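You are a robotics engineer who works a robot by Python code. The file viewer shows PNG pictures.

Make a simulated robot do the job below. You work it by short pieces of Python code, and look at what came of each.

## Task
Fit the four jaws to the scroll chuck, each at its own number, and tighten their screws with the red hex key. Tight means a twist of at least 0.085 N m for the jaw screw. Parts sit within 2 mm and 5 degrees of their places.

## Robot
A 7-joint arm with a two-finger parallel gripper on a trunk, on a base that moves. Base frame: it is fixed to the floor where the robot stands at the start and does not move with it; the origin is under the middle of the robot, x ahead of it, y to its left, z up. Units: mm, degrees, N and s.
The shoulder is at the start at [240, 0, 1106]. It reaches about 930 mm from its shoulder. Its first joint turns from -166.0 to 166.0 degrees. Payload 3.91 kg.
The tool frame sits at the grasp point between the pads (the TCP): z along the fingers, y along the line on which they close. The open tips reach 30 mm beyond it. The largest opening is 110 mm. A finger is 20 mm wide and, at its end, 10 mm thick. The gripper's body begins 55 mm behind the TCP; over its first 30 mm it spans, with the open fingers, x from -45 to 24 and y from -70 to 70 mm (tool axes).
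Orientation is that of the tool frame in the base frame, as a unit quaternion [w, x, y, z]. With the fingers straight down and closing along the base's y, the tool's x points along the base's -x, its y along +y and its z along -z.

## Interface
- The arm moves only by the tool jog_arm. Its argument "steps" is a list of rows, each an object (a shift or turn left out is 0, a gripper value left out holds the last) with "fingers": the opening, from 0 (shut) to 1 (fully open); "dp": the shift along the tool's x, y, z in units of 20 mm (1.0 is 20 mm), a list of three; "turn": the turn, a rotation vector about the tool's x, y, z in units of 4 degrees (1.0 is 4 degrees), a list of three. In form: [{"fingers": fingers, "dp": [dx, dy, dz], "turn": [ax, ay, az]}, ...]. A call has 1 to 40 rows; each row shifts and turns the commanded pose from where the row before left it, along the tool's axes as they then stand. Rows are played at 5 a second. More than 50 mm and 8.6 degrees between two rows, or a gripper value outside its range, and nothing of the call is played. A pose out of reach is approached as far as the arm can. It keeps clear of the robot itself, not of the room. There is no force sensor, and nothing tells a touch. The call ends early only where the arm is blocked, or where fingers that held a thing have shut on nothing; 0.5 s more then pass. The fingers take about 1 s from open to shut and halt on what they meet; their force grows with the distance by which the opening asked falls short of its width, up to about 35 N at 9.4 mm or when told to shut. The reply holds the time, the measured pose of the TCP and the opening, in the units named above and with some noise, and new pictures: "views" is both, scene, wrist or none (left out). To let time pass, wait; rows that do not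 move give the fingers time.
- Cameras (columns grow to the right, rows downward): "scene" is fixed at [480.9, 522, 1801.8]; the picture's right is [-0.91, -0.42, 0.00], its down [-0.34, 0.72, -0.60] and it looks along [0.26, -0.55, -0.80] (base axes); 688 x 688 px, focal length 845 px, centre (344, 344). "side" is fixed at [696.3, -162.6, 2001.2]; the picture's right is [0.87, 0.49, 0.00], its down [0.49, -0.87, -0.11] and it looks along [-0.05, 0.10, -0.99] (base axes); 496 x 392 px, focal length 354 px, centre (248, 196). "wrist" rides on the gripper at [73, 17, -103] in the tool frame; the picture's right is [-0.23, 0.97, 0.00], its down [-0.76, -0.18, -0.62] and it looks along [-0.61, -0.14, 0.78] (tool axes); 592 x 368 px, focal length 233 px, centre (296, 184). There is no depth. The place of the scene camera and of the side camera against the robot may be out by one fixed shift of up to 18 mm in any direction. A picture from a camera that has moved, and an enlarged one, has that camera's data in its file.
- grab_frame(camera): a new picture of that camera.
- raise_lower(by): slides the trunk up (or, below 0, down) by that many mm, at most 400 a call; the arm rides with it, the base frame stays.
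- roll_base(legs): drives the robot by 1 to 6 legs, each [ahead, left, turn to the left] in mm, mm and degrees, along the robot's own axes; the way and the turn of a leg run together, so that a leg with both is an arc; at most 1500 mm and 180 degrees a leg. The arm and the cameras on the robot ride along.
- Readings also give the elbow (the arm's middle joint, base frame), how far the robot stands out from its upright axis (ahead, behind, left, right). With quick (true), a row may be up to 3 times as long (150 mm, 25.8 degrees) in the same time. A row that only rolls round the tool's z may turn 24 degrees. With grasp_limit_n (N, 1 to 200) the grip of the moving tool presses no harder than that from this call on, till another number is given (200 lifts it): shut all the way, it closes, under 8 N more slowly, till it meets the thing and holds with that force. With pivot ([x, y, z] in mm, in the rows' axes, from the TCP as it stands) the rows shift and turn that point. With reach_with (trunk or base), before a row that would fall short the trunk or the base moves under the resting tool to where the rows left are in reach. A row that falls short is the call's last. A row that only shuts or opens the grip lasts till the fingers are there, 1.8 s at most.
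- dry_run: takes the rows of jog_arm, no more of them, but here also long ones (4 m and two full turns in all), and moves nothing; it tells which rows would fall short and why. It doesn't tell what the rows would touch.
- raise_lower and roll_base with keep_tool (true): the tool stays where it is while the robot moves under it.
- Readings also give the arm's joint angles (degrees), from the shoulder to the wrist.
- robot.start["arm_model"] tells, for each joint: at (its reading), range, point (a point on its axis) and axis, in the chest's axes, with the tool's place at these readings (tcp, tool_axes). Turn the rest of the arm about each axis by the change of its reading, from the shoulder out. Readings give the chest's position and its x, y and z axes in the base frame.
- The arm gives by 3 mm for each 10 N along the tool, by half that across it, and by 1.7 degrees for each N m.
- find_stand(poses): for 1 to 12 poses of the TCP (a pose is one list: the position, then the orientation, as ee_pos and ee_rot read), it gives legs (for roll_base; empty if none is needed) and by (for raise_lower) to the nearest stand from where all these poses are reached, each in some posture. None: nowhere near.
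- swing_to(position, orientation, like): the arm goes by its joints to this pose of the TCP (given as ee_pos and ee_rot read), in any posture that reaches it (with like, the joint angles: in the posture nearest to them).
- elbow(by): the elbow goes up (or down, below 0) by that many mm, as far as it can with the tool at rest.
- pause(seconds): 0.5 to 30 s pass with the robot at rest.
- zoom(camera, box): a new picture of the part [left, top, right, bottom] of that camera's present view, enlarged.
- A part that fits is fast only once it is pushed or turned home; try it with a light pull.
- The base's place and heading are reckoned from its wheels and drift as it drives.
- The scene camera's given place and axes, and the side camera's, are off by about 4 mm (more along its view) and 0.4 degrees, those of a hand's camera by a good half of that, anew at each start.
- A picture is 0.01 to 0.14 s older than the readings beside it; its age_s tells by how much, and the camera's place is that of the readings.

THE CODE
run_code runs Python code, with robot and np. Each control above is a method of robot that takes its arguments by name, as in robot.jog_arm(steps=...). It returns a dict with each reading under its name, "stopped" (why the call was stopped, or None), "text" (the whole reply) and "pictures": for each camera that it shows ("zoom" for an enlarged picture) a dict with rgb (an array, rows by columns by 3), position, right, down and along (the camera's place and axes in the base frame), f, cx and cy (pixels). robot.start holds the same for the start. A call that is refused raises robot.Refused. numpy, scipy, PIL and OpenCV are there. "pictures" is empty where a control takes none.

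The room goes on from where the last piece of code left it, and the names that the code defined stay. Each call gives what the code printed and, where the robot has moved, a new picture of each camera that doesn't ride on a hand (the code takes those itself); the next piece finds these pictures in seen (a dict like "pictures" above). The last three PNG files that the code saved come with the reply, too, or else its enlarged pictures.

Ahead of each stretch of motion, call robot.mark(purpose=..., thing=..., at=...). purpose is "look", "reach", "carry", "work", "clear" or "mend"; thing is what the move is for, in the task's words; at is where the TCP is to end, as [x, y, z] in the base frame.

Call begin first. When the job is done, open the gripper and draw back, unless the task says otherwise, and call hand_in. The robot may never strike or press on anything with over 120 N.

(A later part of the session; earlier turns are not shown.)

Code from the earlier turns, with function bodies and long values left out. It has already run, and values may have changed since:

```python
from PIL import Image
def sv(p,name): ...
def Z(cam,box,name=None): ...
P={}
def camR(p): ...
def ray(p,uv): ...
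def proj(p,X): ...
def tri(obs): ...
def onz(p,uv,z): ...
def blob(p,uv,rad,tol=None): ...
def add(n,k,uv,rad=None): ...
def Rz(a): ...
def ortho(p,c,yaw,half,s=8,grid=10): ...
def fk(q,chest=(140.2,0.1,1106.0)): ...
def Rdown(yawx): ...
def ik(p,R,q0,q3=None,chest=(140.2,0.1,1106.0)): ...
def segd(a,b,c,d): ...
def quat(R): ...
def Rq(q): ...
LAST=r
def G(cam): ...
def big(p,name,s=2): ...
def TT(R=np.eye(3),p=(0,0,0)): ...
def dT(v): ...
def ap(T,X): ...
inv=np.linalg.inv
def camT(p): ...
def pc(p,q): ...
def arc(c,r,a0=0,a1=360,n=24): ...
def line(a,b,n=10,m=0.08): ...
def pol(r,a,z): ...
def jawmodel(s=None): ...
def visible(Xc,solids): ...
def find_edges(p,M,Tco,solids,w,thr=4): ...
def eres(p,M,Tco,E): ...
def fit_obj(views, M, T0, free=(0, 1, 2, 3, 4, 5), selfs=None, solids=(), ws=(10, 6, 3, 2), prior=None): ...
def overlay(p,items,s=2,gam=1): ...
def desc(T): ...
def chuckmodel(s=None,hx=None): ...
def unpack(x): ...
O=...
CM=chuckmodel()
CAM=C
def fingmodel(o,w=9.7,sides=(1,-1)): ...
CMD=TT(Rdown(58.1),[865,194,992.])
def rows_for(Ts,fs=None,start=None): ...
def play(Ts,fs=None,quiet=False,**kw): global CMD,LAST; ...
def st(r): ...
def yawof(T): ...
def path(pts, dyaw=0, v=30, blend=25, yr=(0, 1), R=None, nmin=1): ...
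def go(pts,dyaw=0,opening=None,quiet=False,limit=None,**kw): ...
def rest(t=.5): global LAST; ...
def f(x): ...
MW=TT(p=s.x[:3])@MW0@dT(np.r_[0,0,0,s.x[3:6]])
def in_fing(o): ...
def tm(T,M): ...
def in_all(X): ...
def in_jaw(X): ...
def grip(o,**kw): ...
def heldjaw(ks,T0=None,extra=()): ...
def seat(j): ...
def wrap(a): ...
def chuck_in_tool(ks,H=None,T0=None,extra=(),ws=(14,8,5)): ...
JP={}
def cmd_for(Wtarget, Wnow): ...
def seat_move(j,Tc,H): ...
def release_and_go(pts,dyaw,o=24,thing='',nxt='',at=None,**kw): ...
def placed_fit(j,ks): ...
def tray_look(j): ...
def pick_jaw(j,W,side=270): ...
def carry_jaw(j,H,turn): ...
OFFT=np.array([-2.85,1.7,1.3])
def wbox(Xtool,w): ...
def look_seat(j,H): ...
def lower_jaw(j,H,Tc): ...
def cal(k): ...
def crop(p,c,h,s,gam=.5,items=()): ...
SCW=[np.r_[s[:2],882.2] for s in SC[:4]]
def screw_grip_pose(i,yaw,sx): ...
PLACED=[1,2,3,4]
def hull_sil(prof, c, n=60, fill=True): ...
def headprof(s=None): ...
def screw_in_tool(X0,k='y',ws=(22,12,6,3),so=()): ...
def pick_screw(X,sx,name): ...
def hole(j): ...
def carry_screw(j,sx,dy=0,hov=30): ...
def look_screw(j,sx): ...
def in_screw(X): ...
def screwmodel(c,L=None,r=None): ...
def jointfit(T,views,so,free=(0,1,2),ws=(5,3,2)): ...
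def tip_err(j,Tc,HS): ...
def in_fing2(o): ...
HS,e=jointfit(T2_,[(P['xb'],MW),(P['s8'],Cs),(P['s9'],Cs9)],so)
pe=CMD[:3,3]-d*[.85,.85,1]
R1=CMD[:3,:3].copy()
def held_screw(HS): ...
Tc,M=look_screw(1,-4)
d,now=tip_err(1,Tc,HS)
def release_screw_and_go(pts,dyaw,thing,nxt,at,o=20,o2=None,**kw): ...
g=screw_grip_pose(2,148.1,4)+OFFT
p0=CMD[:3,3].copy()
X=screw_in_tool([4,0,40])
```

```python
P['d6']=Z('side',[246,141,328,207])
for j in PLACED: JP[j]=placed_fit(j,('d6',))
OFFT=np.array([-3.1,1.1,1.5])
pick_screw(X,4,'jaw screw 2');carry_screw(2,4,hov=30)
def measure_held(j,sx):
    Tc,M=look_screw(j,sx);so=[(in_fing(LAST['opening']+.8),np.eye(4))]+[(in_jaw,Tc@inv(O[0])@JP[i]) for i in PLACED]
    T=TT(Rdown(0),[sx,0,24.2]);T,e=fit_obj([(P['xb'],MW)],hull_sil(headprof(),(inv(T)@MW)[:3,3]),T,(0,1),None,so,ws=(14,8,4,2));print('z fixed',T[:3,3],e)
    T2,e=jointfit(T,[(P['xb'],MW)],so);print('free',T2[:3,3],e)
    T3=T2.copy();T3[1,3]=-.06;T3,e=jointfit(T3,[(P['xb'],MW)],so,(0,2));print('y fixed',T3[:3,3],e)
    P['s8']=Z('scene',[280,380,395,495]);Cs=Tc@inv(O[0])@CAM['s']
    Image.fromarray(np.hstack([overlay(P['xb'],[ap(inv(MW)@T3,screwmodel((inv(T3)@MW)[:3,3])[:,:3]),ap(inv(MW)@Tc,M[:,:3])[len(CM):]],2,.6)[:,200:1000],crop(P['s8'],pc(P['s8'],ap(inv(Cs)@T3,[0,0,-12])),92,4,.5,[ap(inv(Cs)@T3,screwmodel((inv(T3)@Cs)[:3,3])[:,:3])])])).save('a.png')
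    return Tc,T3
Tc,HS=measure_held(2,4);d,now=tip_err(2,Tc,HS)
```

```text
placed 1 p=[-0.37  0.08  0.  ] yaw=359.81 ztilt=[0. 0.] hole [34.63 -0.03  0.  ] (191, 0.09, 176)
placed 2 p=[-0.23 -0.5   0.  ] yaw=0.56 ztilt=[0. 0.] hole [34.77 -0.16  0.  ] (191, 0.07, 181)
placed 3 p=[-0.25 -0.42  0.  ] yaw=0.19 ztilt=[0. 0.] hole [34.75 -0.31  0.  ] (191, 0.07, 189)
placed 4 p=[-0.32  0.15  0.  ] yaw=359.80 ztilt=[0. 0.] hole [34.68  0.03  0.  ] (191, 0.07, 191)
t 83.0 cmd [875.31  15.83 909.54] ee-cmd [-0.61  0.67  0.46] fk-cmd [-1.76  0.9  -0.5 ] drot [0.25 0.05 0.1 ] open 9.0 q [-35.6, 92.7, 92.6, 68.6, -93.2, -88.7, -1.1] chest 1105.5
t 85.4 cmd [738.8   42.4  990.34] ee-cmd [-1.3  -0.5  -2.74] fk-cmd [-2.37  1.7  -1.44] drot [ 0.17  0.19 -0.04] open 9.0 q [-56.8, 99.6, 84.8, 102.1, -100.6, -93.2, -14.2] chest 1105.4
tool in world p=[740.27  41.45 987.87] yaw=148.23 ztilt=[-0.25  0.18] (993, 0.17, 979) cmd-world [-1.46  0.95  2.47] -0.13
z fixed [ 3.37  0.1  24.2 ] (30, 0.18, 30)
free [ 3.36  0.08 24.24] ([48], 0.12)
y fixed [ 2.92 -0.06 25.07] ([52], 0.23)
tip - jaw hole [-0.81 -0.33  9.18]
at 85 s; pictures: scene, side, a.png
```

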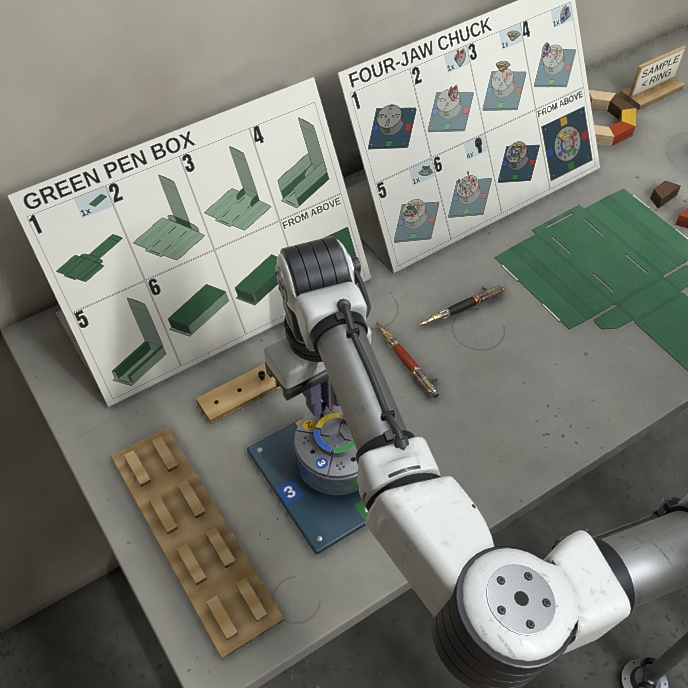

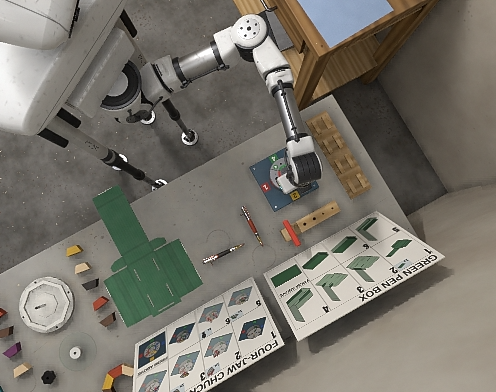

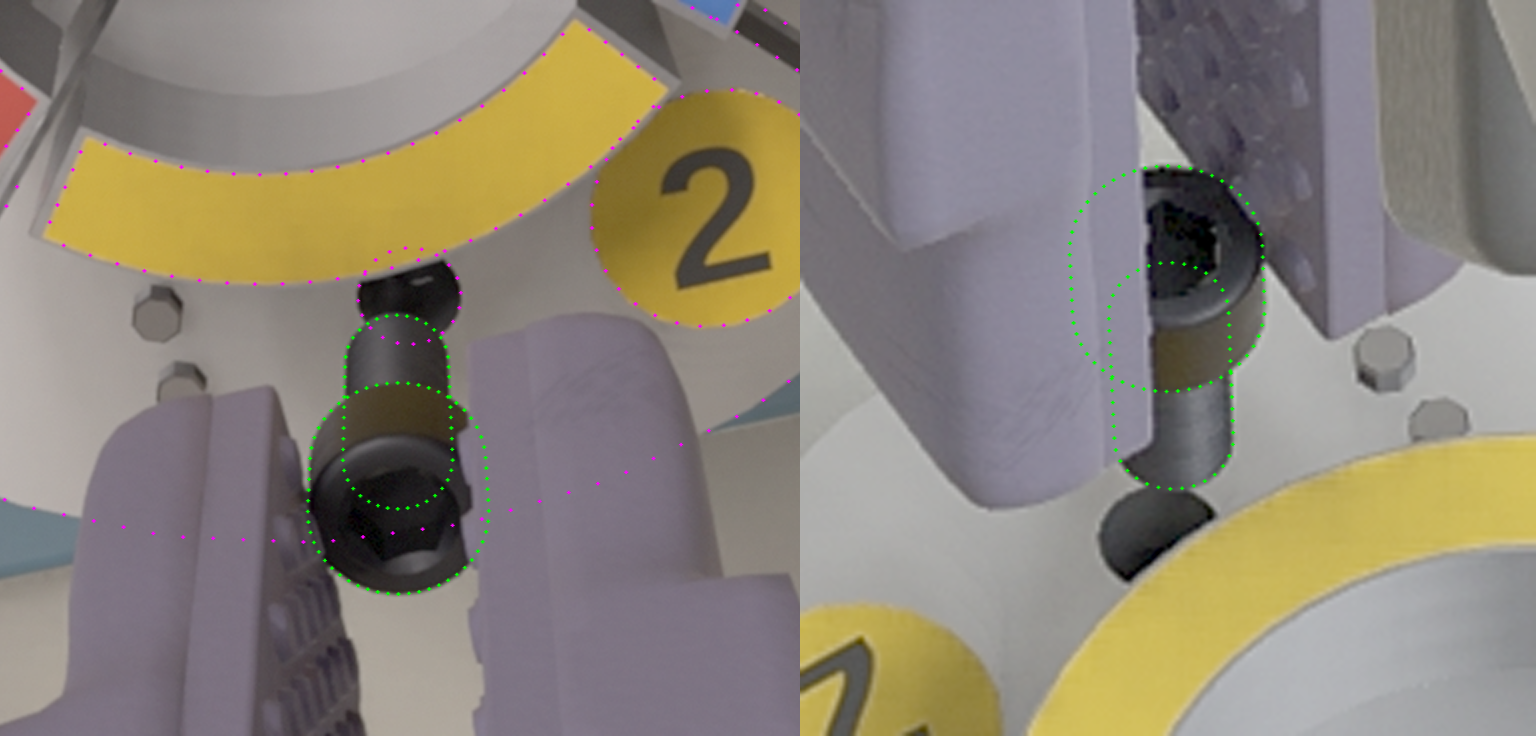

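```python
HS=TT(Rdown(0),[3.3,.06,24.35])
def approach_hole(j,sx,Tc,HS,k=.4):
    d,now=tip_err(j,Tc,HS);pe=CMD[:3,3]-d+k*(OFFT-now)
    go([pe+[0,0,7],pe+[0,0,2.5]],v=4,blend=2);Tc,M=look_screw(j,sx);tip_err(j,Tc,HS);return Tc
def enter_hole(j,sx,Tc,HS):
    d,now=tip_err(j,Tc,HS);assert np.linalg.norm(d[:2])<.9
    pe=CMD[:3,3]-d*[.9,.9,1];R1=CMD[:3,:3].copy();h=d[2]
    play([TT(R1,pe+[0,0,z]) for z in (h-.5,h*.5,.2,-1.2,-2.6)]);Tc,M=look_screw(j,sx);held_screw(HS);d,now=tip_err(j,Tc,HS)
    Image.fromarray(overlay(P['xb'],[ap(inv(MW)@Tc,M[:,:3])[len(CM):]],2,.6)).save('a.png');return Tc,d
def seat_screw(j,sx,Tc,HS,d):
    e=(hole(j)-ap(JP[j],[34.95,0,0]))*2-d
    go([CMD[:3,3]+[.5*e[0],.5*e[1],-10.6-d[2]]],v=2.4);Tc,M=look_screw(j,sx);held_screw(HS);d,now=tip_err(j,Tc,HS)
    Image.fromarray(overlay(P['xb'],[ap(inv(MW)@Tc,M[:,:3])[len(CM):]],2,.6)).save('a.png');return Tc,d
Tc=approach_hole(2,3.3,Tc,HS);Tc,d=enter_hole(2,3.3,Tc,HS)
```

```text
tip - jaw hole [-1.07 -0.03  9.89]
t 86.4 cmd [739.22  42.49 982.56] ee-cmd [-0.32  0.31 -0.76] fk-cmd [-1.15  1.72 -0.86] drot [0.17 0.19 0.1 ] open 9.0 q [-56.6, 99.0, 85.4, 102.0, -99.8, -92.8, -14.2] chest 1105.4
tool in world p=[741.76  41.68 981.05] yaw=148.26 ztilt=[-0.21  0.23] (953, 0.18, 939) cmd-world [-2.54  0.81  1.51] -0.16
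tip - jaw hole [0.46 0.24 3.07]
tip - jaw hole [0.46 0.24 3.07]
t 87.7 cmd [738.8   42.28 976.88] ee-cmd [-0.4   0.72 -1.08] fk-cmd [-1.38  1.22 -0.91] drot [0.17 0.19 0.1 ] open 9.0 q [-56.6, 98.5, 85.8, 102.3, -99.3, -92.5, -14.4] chest 1105.4
tool in world p=[741.03  41.41 975.37] yaw=148.28 ztilt=[-0.25  0.19] (950, 0.17, 933) cmd-world [-2.23  0.87  1.51] -0.18
screw in tool [ 3.29  0.07 24.35] (24, 0.11, 24)
tip - jaw hole [-0.3  -0.07 -2.6 ]
at 88 s; pictures: scene, side, a.png
```

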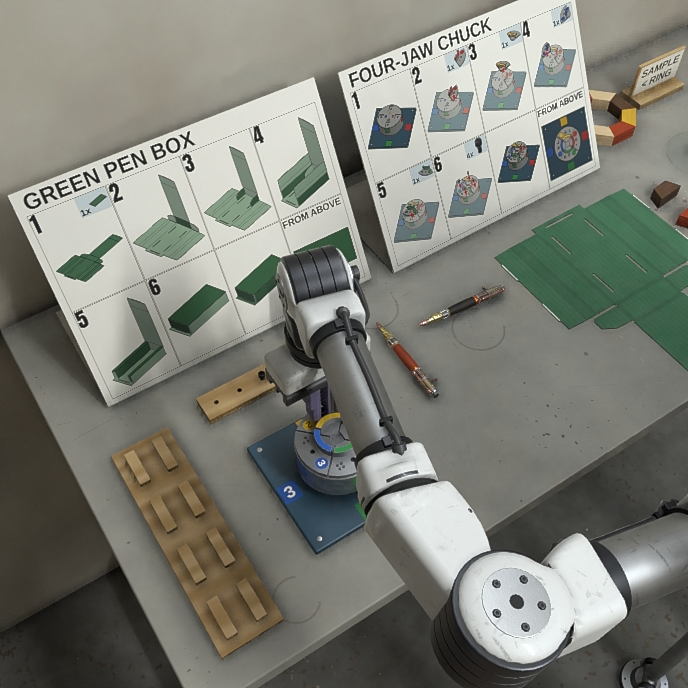

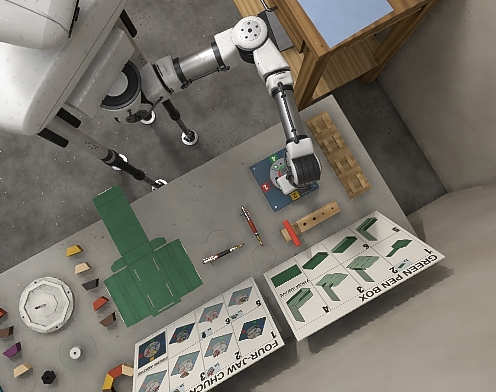

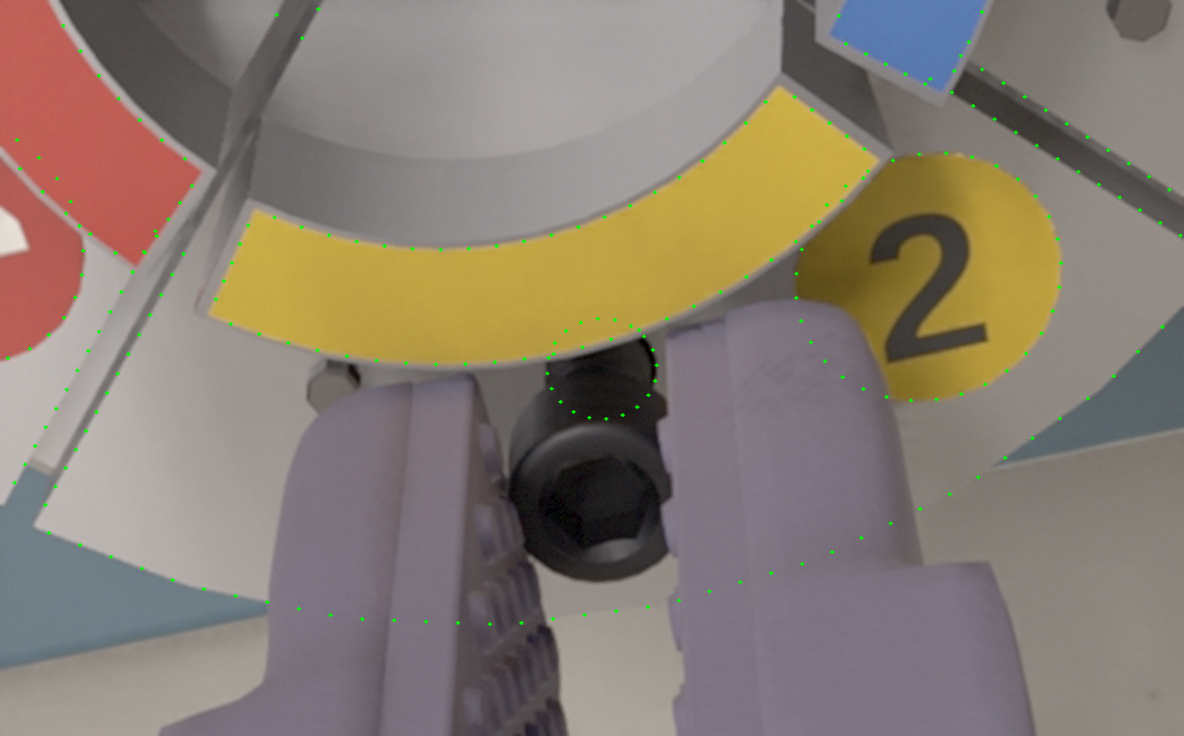

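```python
Tc,d=seat_screw(2,3.3,Tc,HS,d);assert d[2]<-8.2
OFFT=np.array([-2.5,1.0,1.5])
g=screw_grip_pose(1,148.1,-4)+OFFT;p0=CMD[:3,3].copy()
release_screw_and_go([p0+[0,0,45],g+[0,0,102],g+[0,0,16]],wrap(148.1-yawof(CMD)),'jaw screw 2','jaw screw 4',g,v=34,blend=55)
X=screw_in_tool([-4,0,40])
```

```text
t 88.8 cmd [739.09  42.32 968.88] ee-cmd [ 0.71 -0.12  2.32] fk-cmd [-0.88  0.97  1.96] drot [0.28 0.16 0.1 ] open 8.7 q [-56.4, 98.0, 86.2, 102.2, -98.7, -92.3, -14.4] chest 1105.6
tool in world p=[741.8   41.58 969.63] yaw=148.50 ztilt=[-0.23  0.08] (871, 0.49, 627) cmd-world [-2.72  0.74 -0.75] -0.4
screw in tool [ 4.18  0.17 24.35] (18, 0.14, 13)
tip - jaw hole [ 0.49  0.01 -8.34]
t 91.7 cmd [850.89  -9.35 924.4 ] ee-cmd [-0.99  0.95  0.7 ] fk-cmd [-0.89  0.4  -0.47] drot [0.   0.   0.21] open 19.9 q [-37.2, 94.1, 91.6, 76.1, -94.3, -89.4, -7.0] chest 1105.0
screw in tool [-3.97  0.38 40.  ] (60, 0.1, 56)
at 92 s; pictures: scene, side, a.png
```

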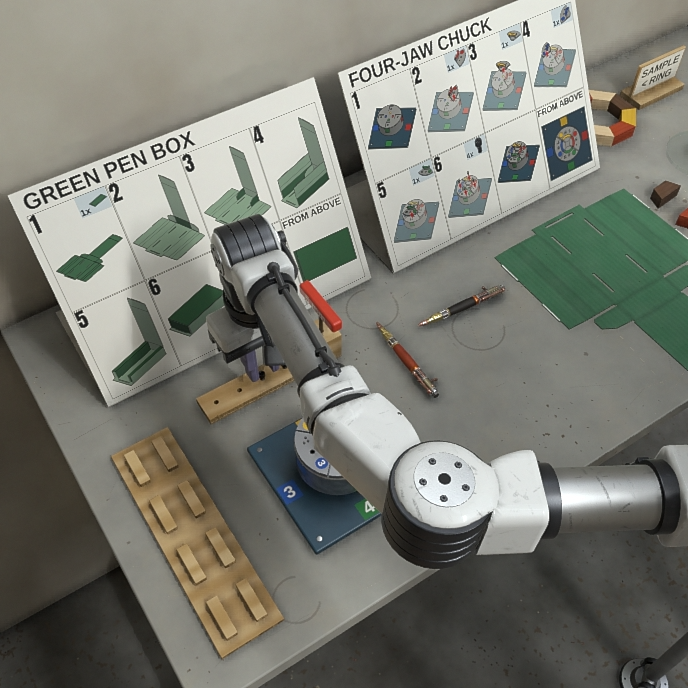

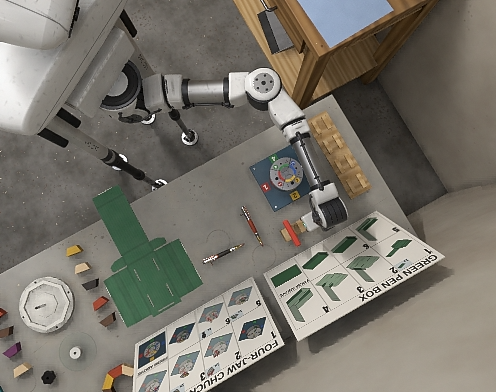

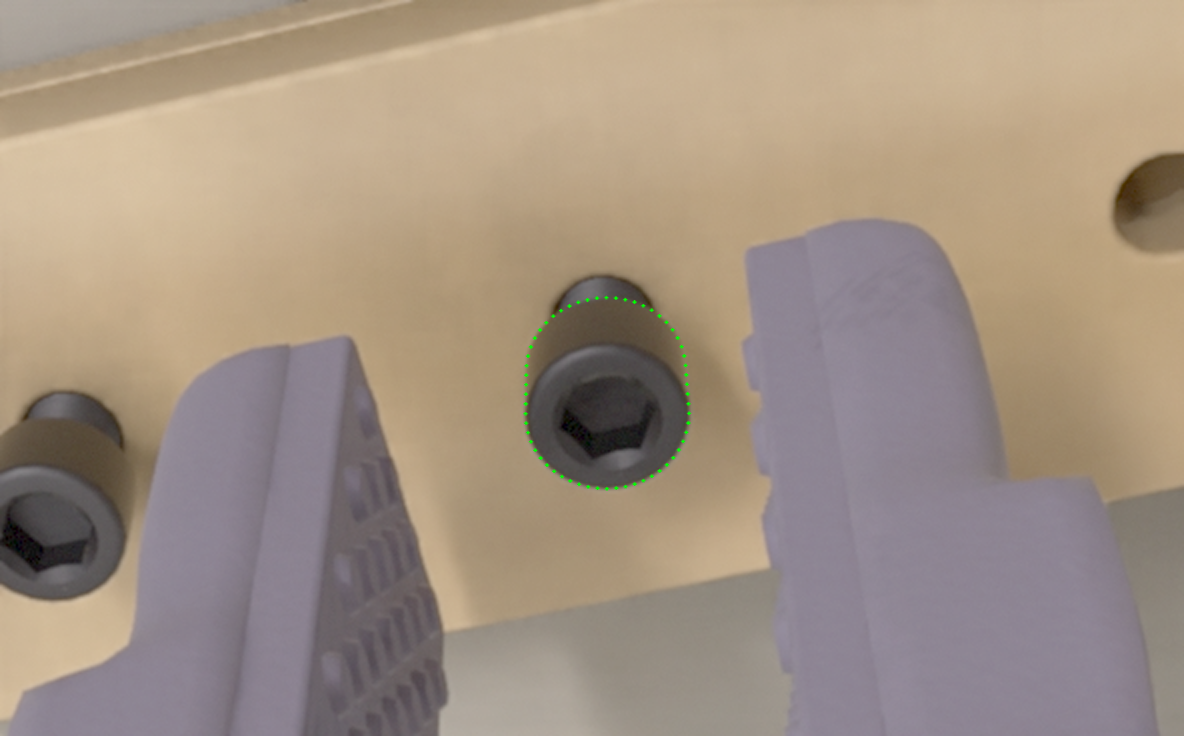

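```python
Image.fromarray(overlay(P['xb'],[ap(inv(MW)@Tc,M[:,:3])[len(CM):]],2,.6)).save('a.png')
P['d6']=Z('side',[246,141,328,207])
for j in PLACED: JP[j]=placed_fit(j,('d6',))
Image.fromarray(crop(P['d6'],(244,195),110,4,.6,[ap(inv(CAM['d']),np.vstack([arc(ap(seat(j),[34.95,0,10]),4.8)[:,:3] for j in(1,2)]))])).save('b.png')
```

```text
placed 1 p=[-0.37  0.09  0.  ] yaw=359.81 ztilt=[0. 0.] hole [34.63 -0.03  0.  ] (191, 0.09, 178)
placed 2 p=[ 0.25 -0.39  0.  ] yaw=0.47 ztilt=[0. 0.] hole [35.25 -0.1   0.  ] (191, 0.08, 168)
placed 3 p=[-0.25 -0.43  0.  ] yaw=0.20 ztilt=[0. 0.] hole [34.75 -0.31  0.  ] (191, 0.06, 190)
placed 4 p=[-0.32  0.15  0.  ] yaw=359.81 ztilt=[0. 0.] hole [34.68  0.03  0.  ] (191, 0.07, 191)
at 92 s; pictures: a.png, b.png
```

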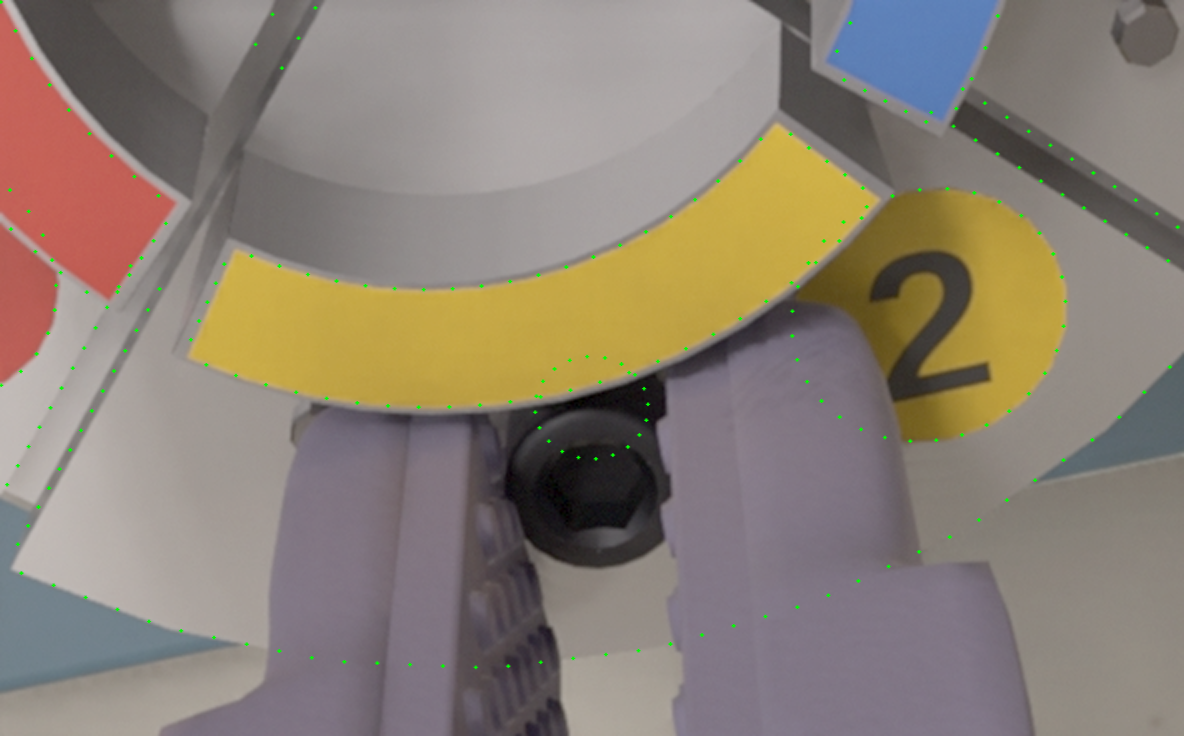

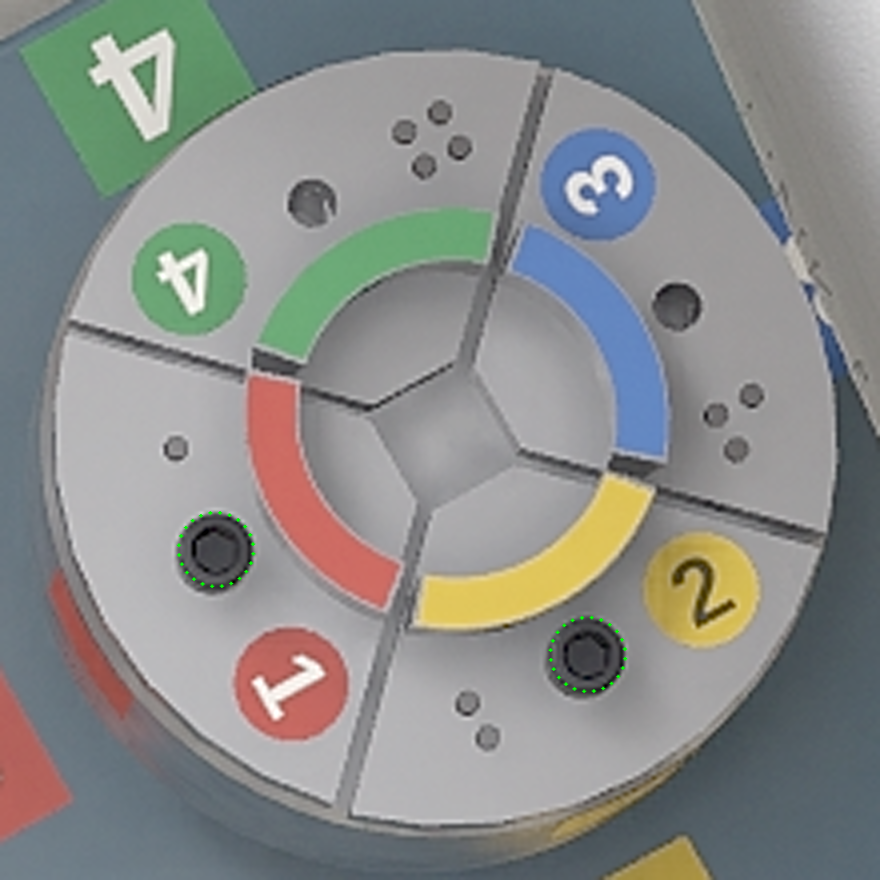

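```python
pick_screw(X,-4,'jaw screw 4');carry_screw(4,-4,hov=30)
Tc,HS=measure_held(4,-4);d,now=tip_err(4,Tc,HS)
```

```text
t 93.2 cmd [851.06  -9.02 908.4 ] ee-cmd [-0.16  0.12  0.6 ] fk-cmd [-0.38  0.32 -0.91] drot [-0.08  0.14  0.21] open 8.8 q [-37.1, 92.6, 92.2, 75.9, -93.1, -88.5, -6.9] chest 1105.0
t 96.0 cmd [673.51  83.33 990.34] ee-cmd [ 0.29  0.77 -0.54] fk-cmd [ 0.17  0.89 -1.89] drot [0.   0.   0.21] open 8.8 q [-69.0, 99.1, 82.3, 114.1, -101.5, -93.2, -14.2] chest 1104.6
tool in world p=[676.94  82.94 987.49] yaw=148.30 ztilt=[ 0.21 -0.07] (743, 0.17, 728) cmd-world [-3.43  0.39  2.85] -0.2
z fixed [-3.81  0.04 24.2 ] (24, 0.08, 24)
free [-3.34  0.24 23.41] ([38], 0.43)
y fixed [-4.28 -0.06 24.99] ([37], 0.33)
tip - jaw hole [1.18 0.46 8.88]
at 96 s; pictures: scene, side, a.png
```

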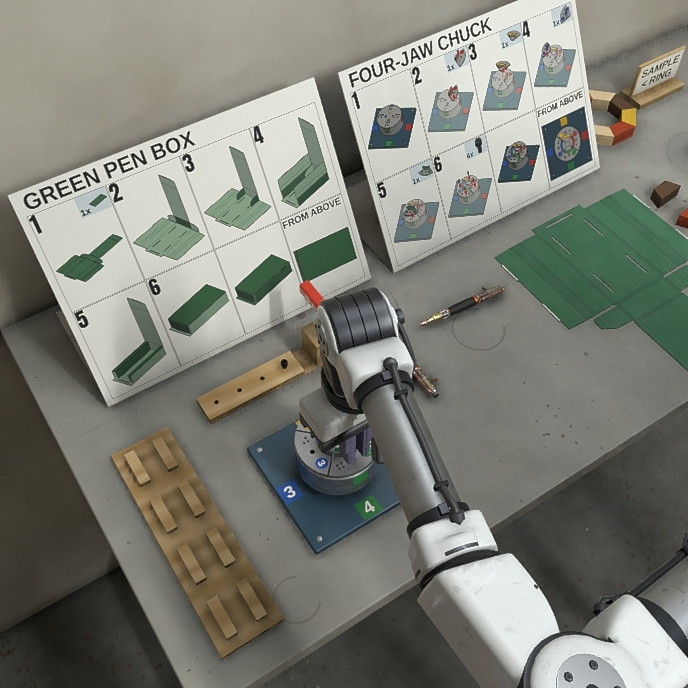

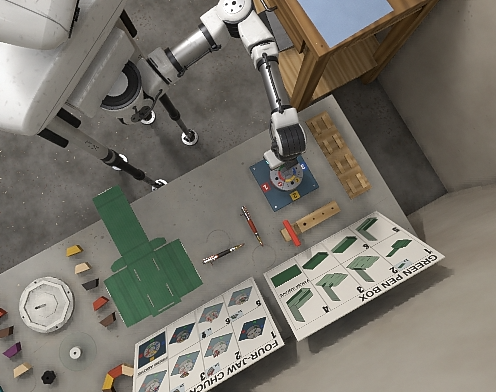

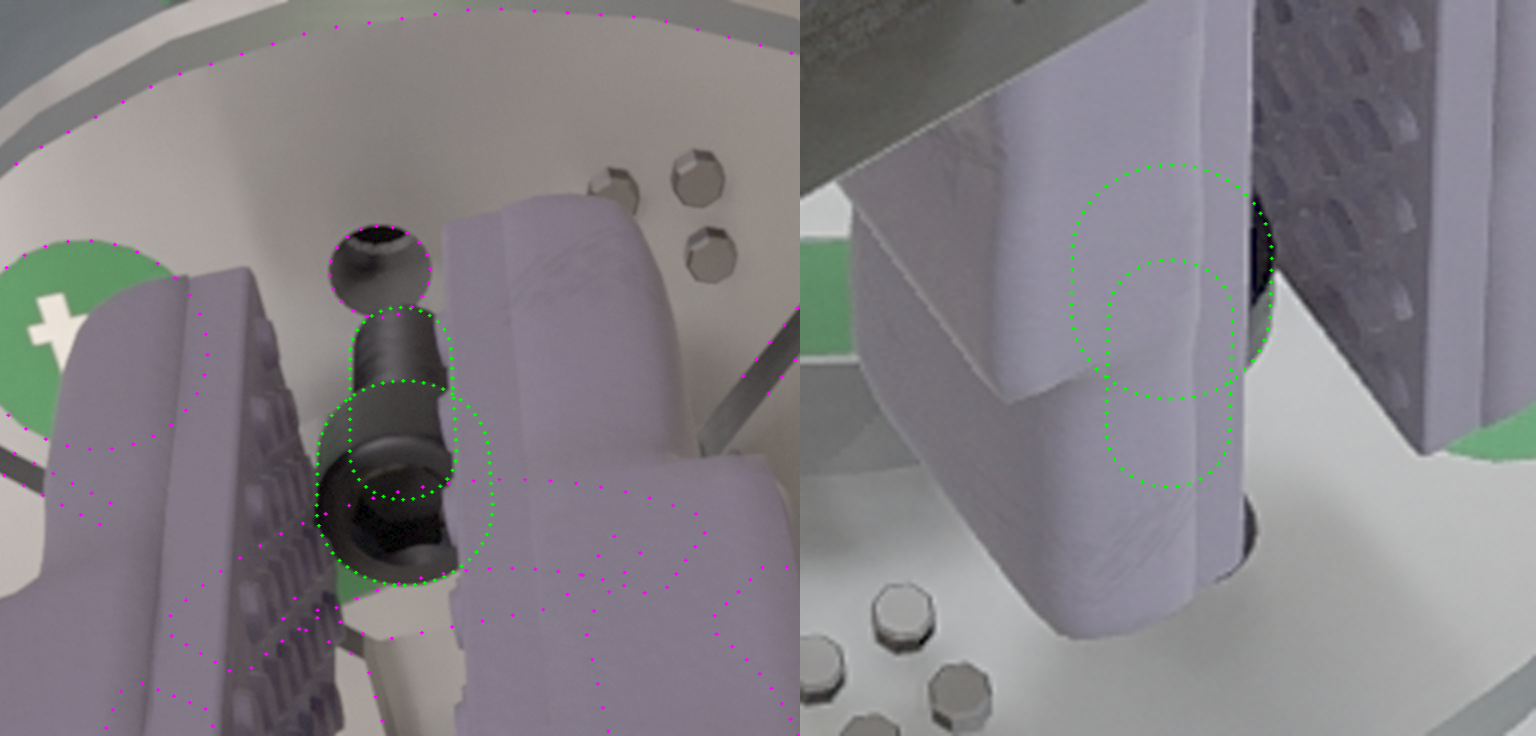

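```python
HS=TT(Rdown(0),[-3.75,.17,24.0])
Tc=approach_hole(4,-3.8,Tc,HS);Tc,d=enter_hole(4,-3.8,Tc,HS)
```

```text
tip - jaw hole [0.85 0.94 9.87]
t 96.9 cmd [673.03  82.64 982.44] ee-cmd [-1.33  0.86  0.06] fk-cmd [-0.13  0.6  -0.78] drot [-0.08  0.14  0.21] open 8.8 q [-69.0, 98.5, 82.9, 114.5, -100.8, -92.8, -14.4] chest 1104.6
tool in world p=[676.01  82.03 981.36] yaw=148.30 ztilt=[ 0.23 -0.09] (656, 0.18, 640) cmd-world [-2.97  0.61  1.08] -0.2
tip - jaw hole [-0.07  0.02  3.73]
tip - jaw hole [-0.07  0.02  3.73]
t 98.3 cmd [673.09  82.63 976.11] ee-cmd [ 1.71  0.57 -1.01] fk-cmd [ 0.18  0.24 -1.23] drot [0.   0.   0.21] open 8.8 q [-68.9, 98.0, 83.6, 114.7, -100.0, -92.4, -14.6] chest 1104.6
tool in world p=[676.51  81.36 974.76] yaw=148.30 ztilt=[0.22 0.04] (581, 0.17, 563) cmd-world [-3.42  1.27  1.35] -0.2
screw in tool [-3.7  0.1 24. ] (25, 0.3, 24)
tip - jaw hole [ 0.43 -0.57 -2.87]
at 98 s; pictures: scene, side, a.png
```

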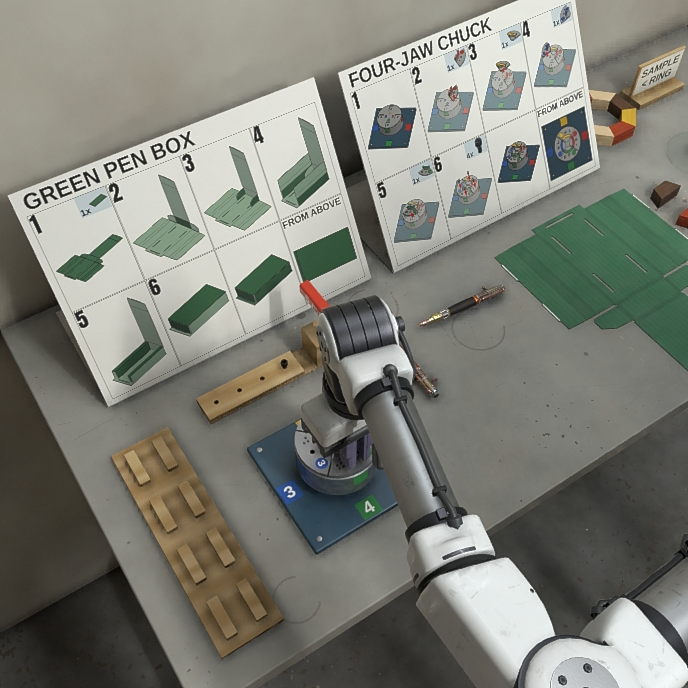

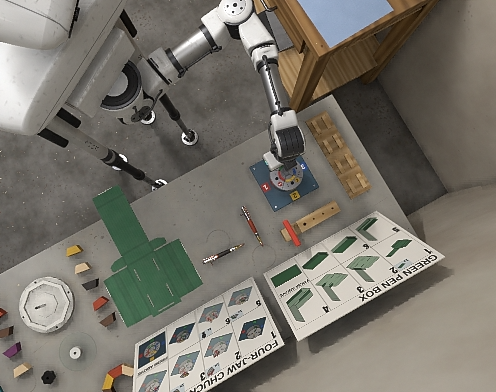

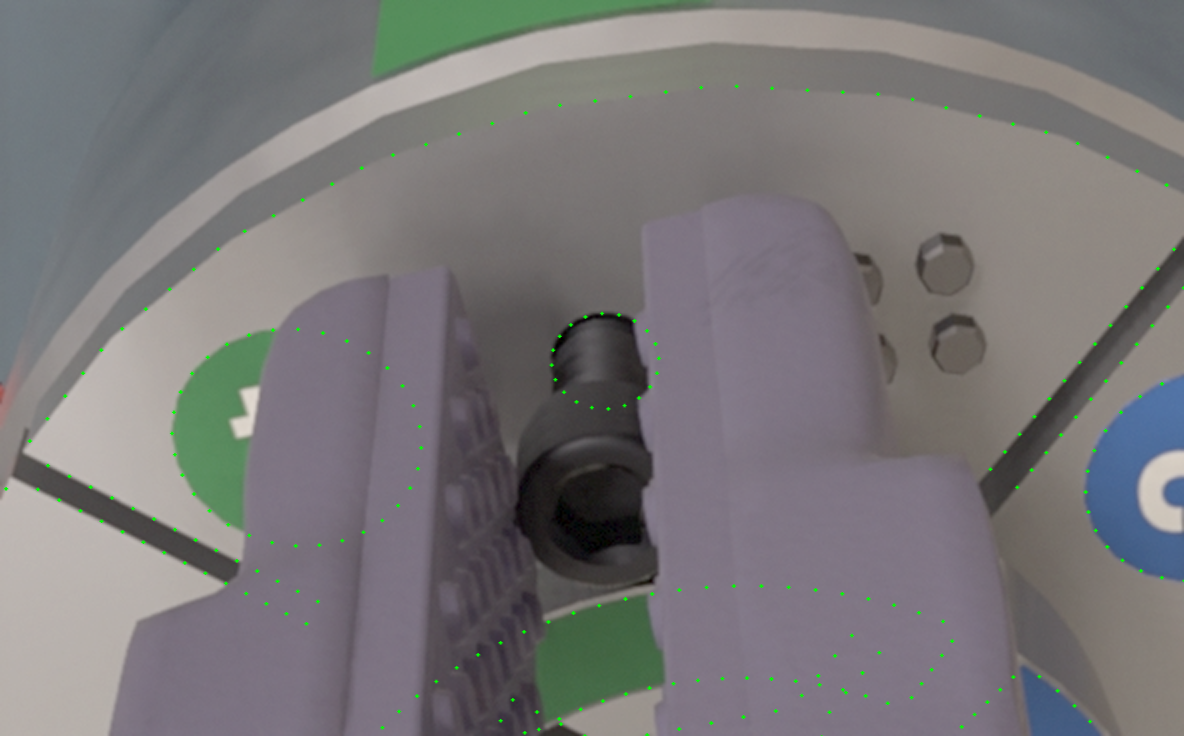

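```python
Tc,d=seat_screw(4,-3.8,Tc,HS,d);assert d[2]<-8.1
sv(P['xb'],'b.png')
OFFT=np.array([-2.8,1.1,1.5])
g=screw_grip_pose(0,58.1,-4)+OFFT;p0=CMD[:3,3].copy()
release_screw_and_go([p0+[0,0,48],g+[0,0,108],g+[0,0,18]],wrap(58.1-yawof(CMD)),'jaw screw 4','jaw screw 3',g,v=34,blend=45,yr=(.12,.85))
X=screw_in_tool([-4,0,42])
P['s6']=Z('scene',[240,270,355,385],'c.png')
```

```text
t 99.5 cmd [672.76  83.01 968.38] ee-cmd [0.14 0.39 1.52] fk-cmd [0.2  0.98 1.12] drot [ 0.05 -0.25  0.1 ] open 8.8 q [-69.1, 97.5, 84.1, 115.0, -99.2, -92.0, -14.8] chest 1104.8
tool in world p=[676.13  82.03 969.35] yaw=148.40 ztilt=[ 0.54 -0.  ] (498, 0.18, 482) cmd-world [-3.37  0.97 -0.98] -0.3
screw in tool [-3.   0.1 24. ] (24, 0.45, 17)
tip - jaw hole [ 0.29  0.09 -8.26]
t 104.9 cmd [837.66 -37.54 926.4 ] ee-cmd [ 0.04 -0.56 -1.7 ] fk-cmd [ 0.26  0.45 -0.66] drot [ 0.14  0.21 -0.2 ] open 19.6 q [-35.9, 91.7, 88.1, 79.0, -91.4, -92.5, 78.9] chest 1104.3
screw in tool [-3.68  0.67 40.51] (53, 0.1, 53)
at 105 s; pictures: scene, side, b.png, a.png, c.png
```

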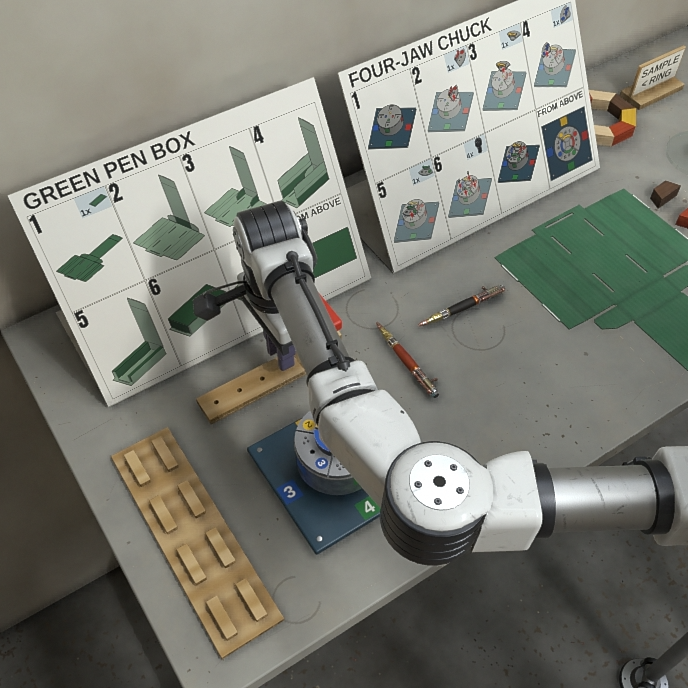

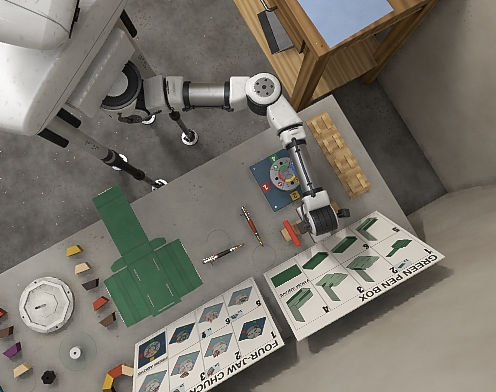

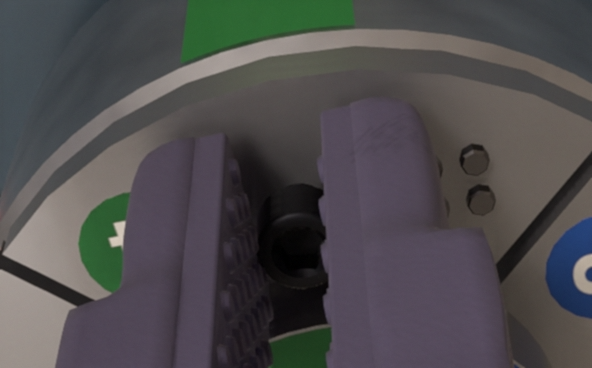

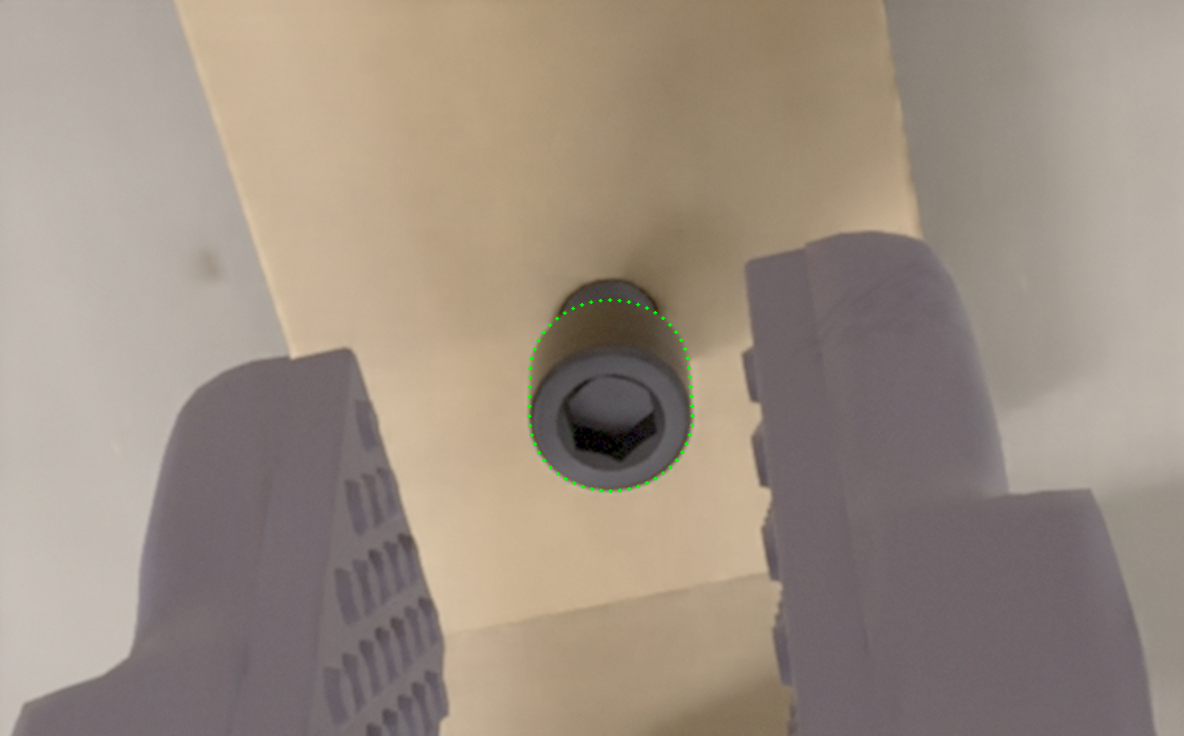

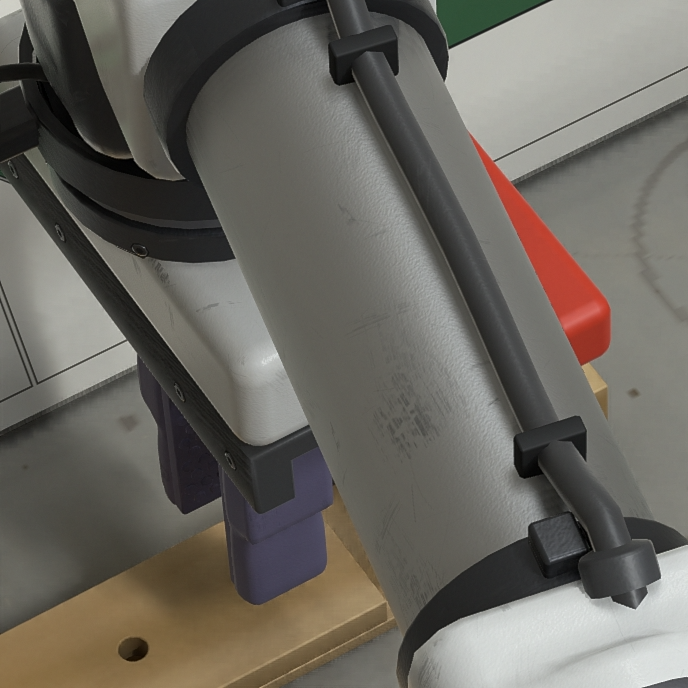

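```python
P['d7']=Z('side',[268,190,350,255])
pick_screw(X,-4,'jaw screw 3');carry_screw(3,-4,hov=30)
Tc,HS=measure_held(3,-4);d,now=tip_err(3,Tc,HS)
P['d8']=Z('side',[268,190,350,255]);Image.fromarray(np.hstack([P['d_key']['rgb'],P['d7']['rgb'],P['d8']['rgb']])).save('b.png')
```

```text
t 106.7 cmd [838.4  -37.62 909.89] ee-cmd [ 0.9  -0.28 -2.69] fk-cmd [ 0.33  0.32 -1.74] drot [ 0.09  0.31 -0.2 ] open 8.4 q [-35.8, 90.1, 88.8, 78.8, -90.1, -91.5, 79.0] chest 1104.3
t 109.3 cmd [726.79  95.86 990.34] ee-cmd [-0.09  0.44  0.46] fk-cmd [-0.44  1.83  0.41] drot [ 0.06 -0.1  -0.2 ] open 8.4 q [-62.7, 94.2, 80.1, 102.8, -96.3, -98.7, 81.1] chest 1105.1
tool in world p=[729.91  94.66 989.63] yaw=58.01 ztilt=[-0.11 -0.01] (738, 0.21, 708) cmd-world [-3.12  1.2   0.71] 0.09
z fixed [-4.2   0.07 24.2 ] (22, 0.11, 21)
free [-3.77  0.28 23.42] ([38], 0.34)
y fixed [-4.75 -0.06 25.15] ([35], 0.5)
tip - jaw hole [-0.28 -0.53 10.84]
at 109 s; pictures: scene, side, a.png, b.png
```

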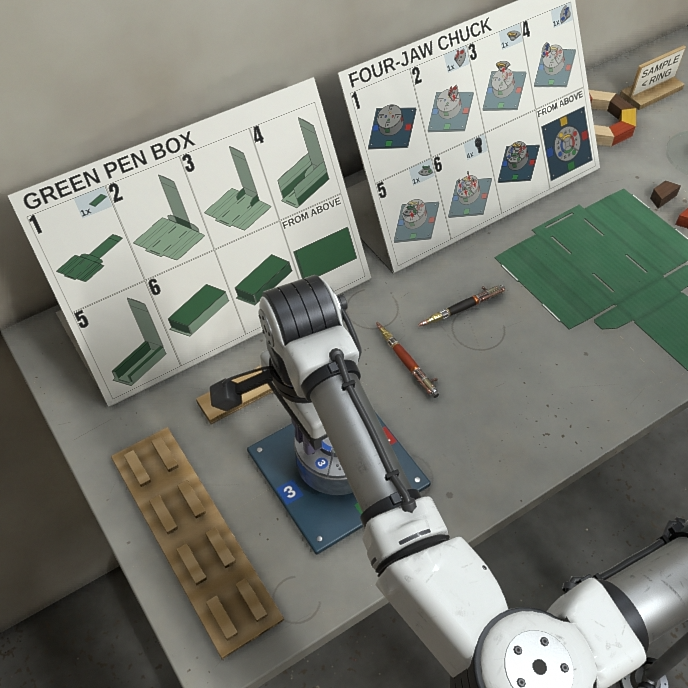

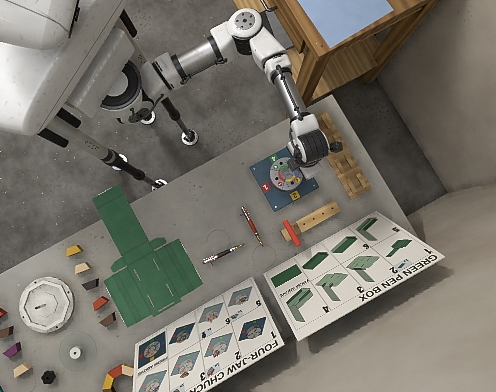

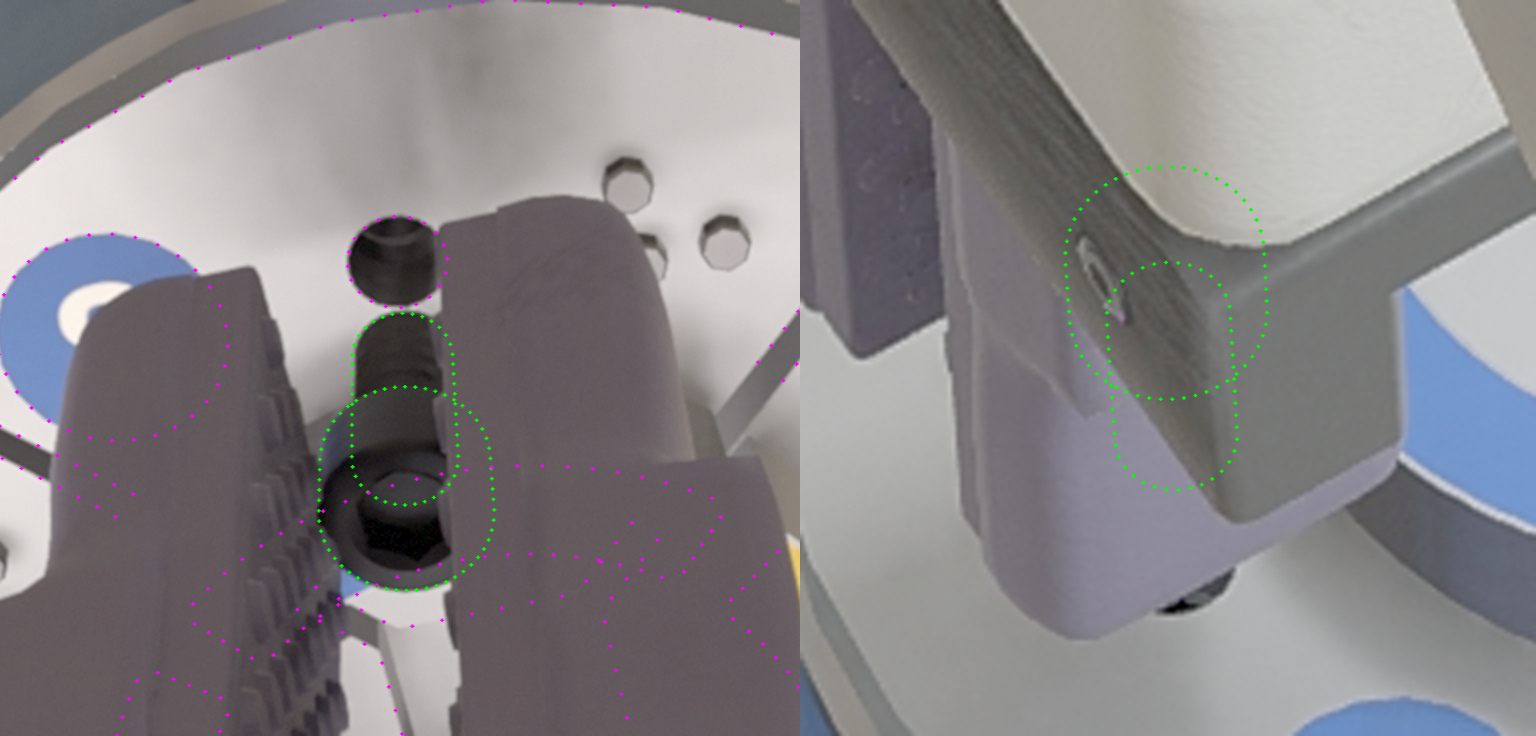

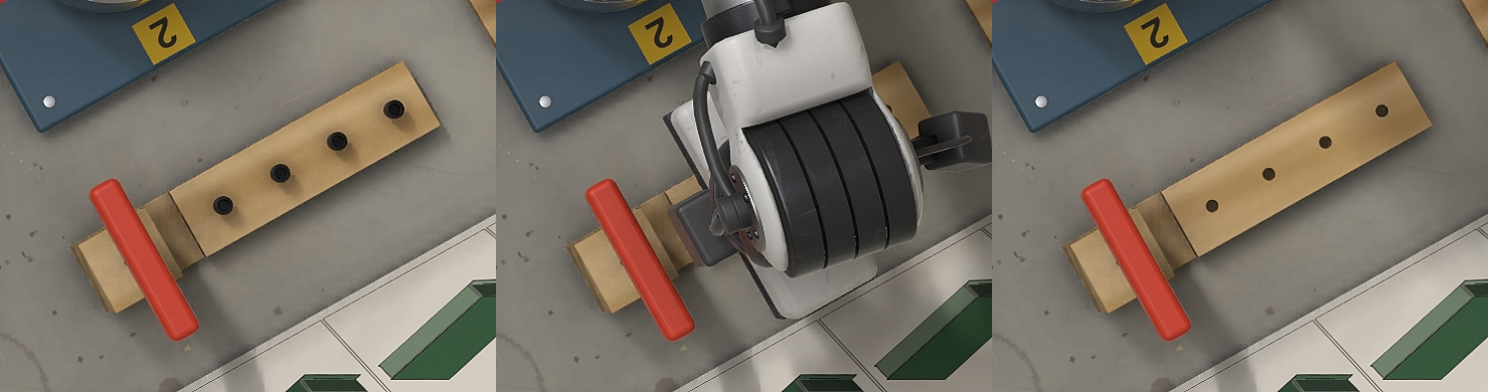

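```python
HS=TT(Rdown(0),[-3.8,.26,23.45])
Tc=approach_hole(3,-3.8,Tc,HS,k=.3);Tc,d=enter_hole(3,-3.8,Tc,HS)
if d[2]<-2.0: Tc,d=seat_screw(3,-3.8,Tc,HS,d)
Image.fromarray(crop(P['s_key'],(336,320),70,6,.6)).save('b.png')
```

```text
tip - jaw hole [ 0.5   0.11 12.54]
t 110.3 cmd [726.38  95.72 980.54] ee-cmd [-0.48 -2.42 -0.54] fk-cmd [-0.8   0.31 -0.25] drot [ 0.06 -0.1  -0.2 ] open 8.4 q [-62.7, 93.3, 80.9, 103.4, -95.2, -98.1, 80.7] chest 1105.2
tool in world p=[729.31  93.08 979.33] yaw=58.03 ztilt=[-0.09 -0.04] (650, 0.22, 625) cmd-world [-2.92  2.64  1.21] 0.07
tip - jaw hole [-0.09 -1.48  2.24]
tip - jaw hole [-0.09 -1.48  2.24]
Traceback (most recent call last):
  File "code54", line 2, in <module>
    Tc=approach_hole(3,-3.8,Tc,HS,k=.3);Tc,d=enter_hole(3,-3.8,Tc,HS)
                                             ~~~~~~~~~~^^^^^^^^^^^^^^
  File "code47", line 6, in enter_hole
    d,now=tip_err(j,Tc,HS);assert np.linalg.norm(d[:2])<.9
                                  ^^^^^^^^^^^^^^^^^^^^^^^^
AssertionError
at 110 s; pictures: scene, side, 295_zoom.png, 296_zoom.png, 297_zoom.png
```

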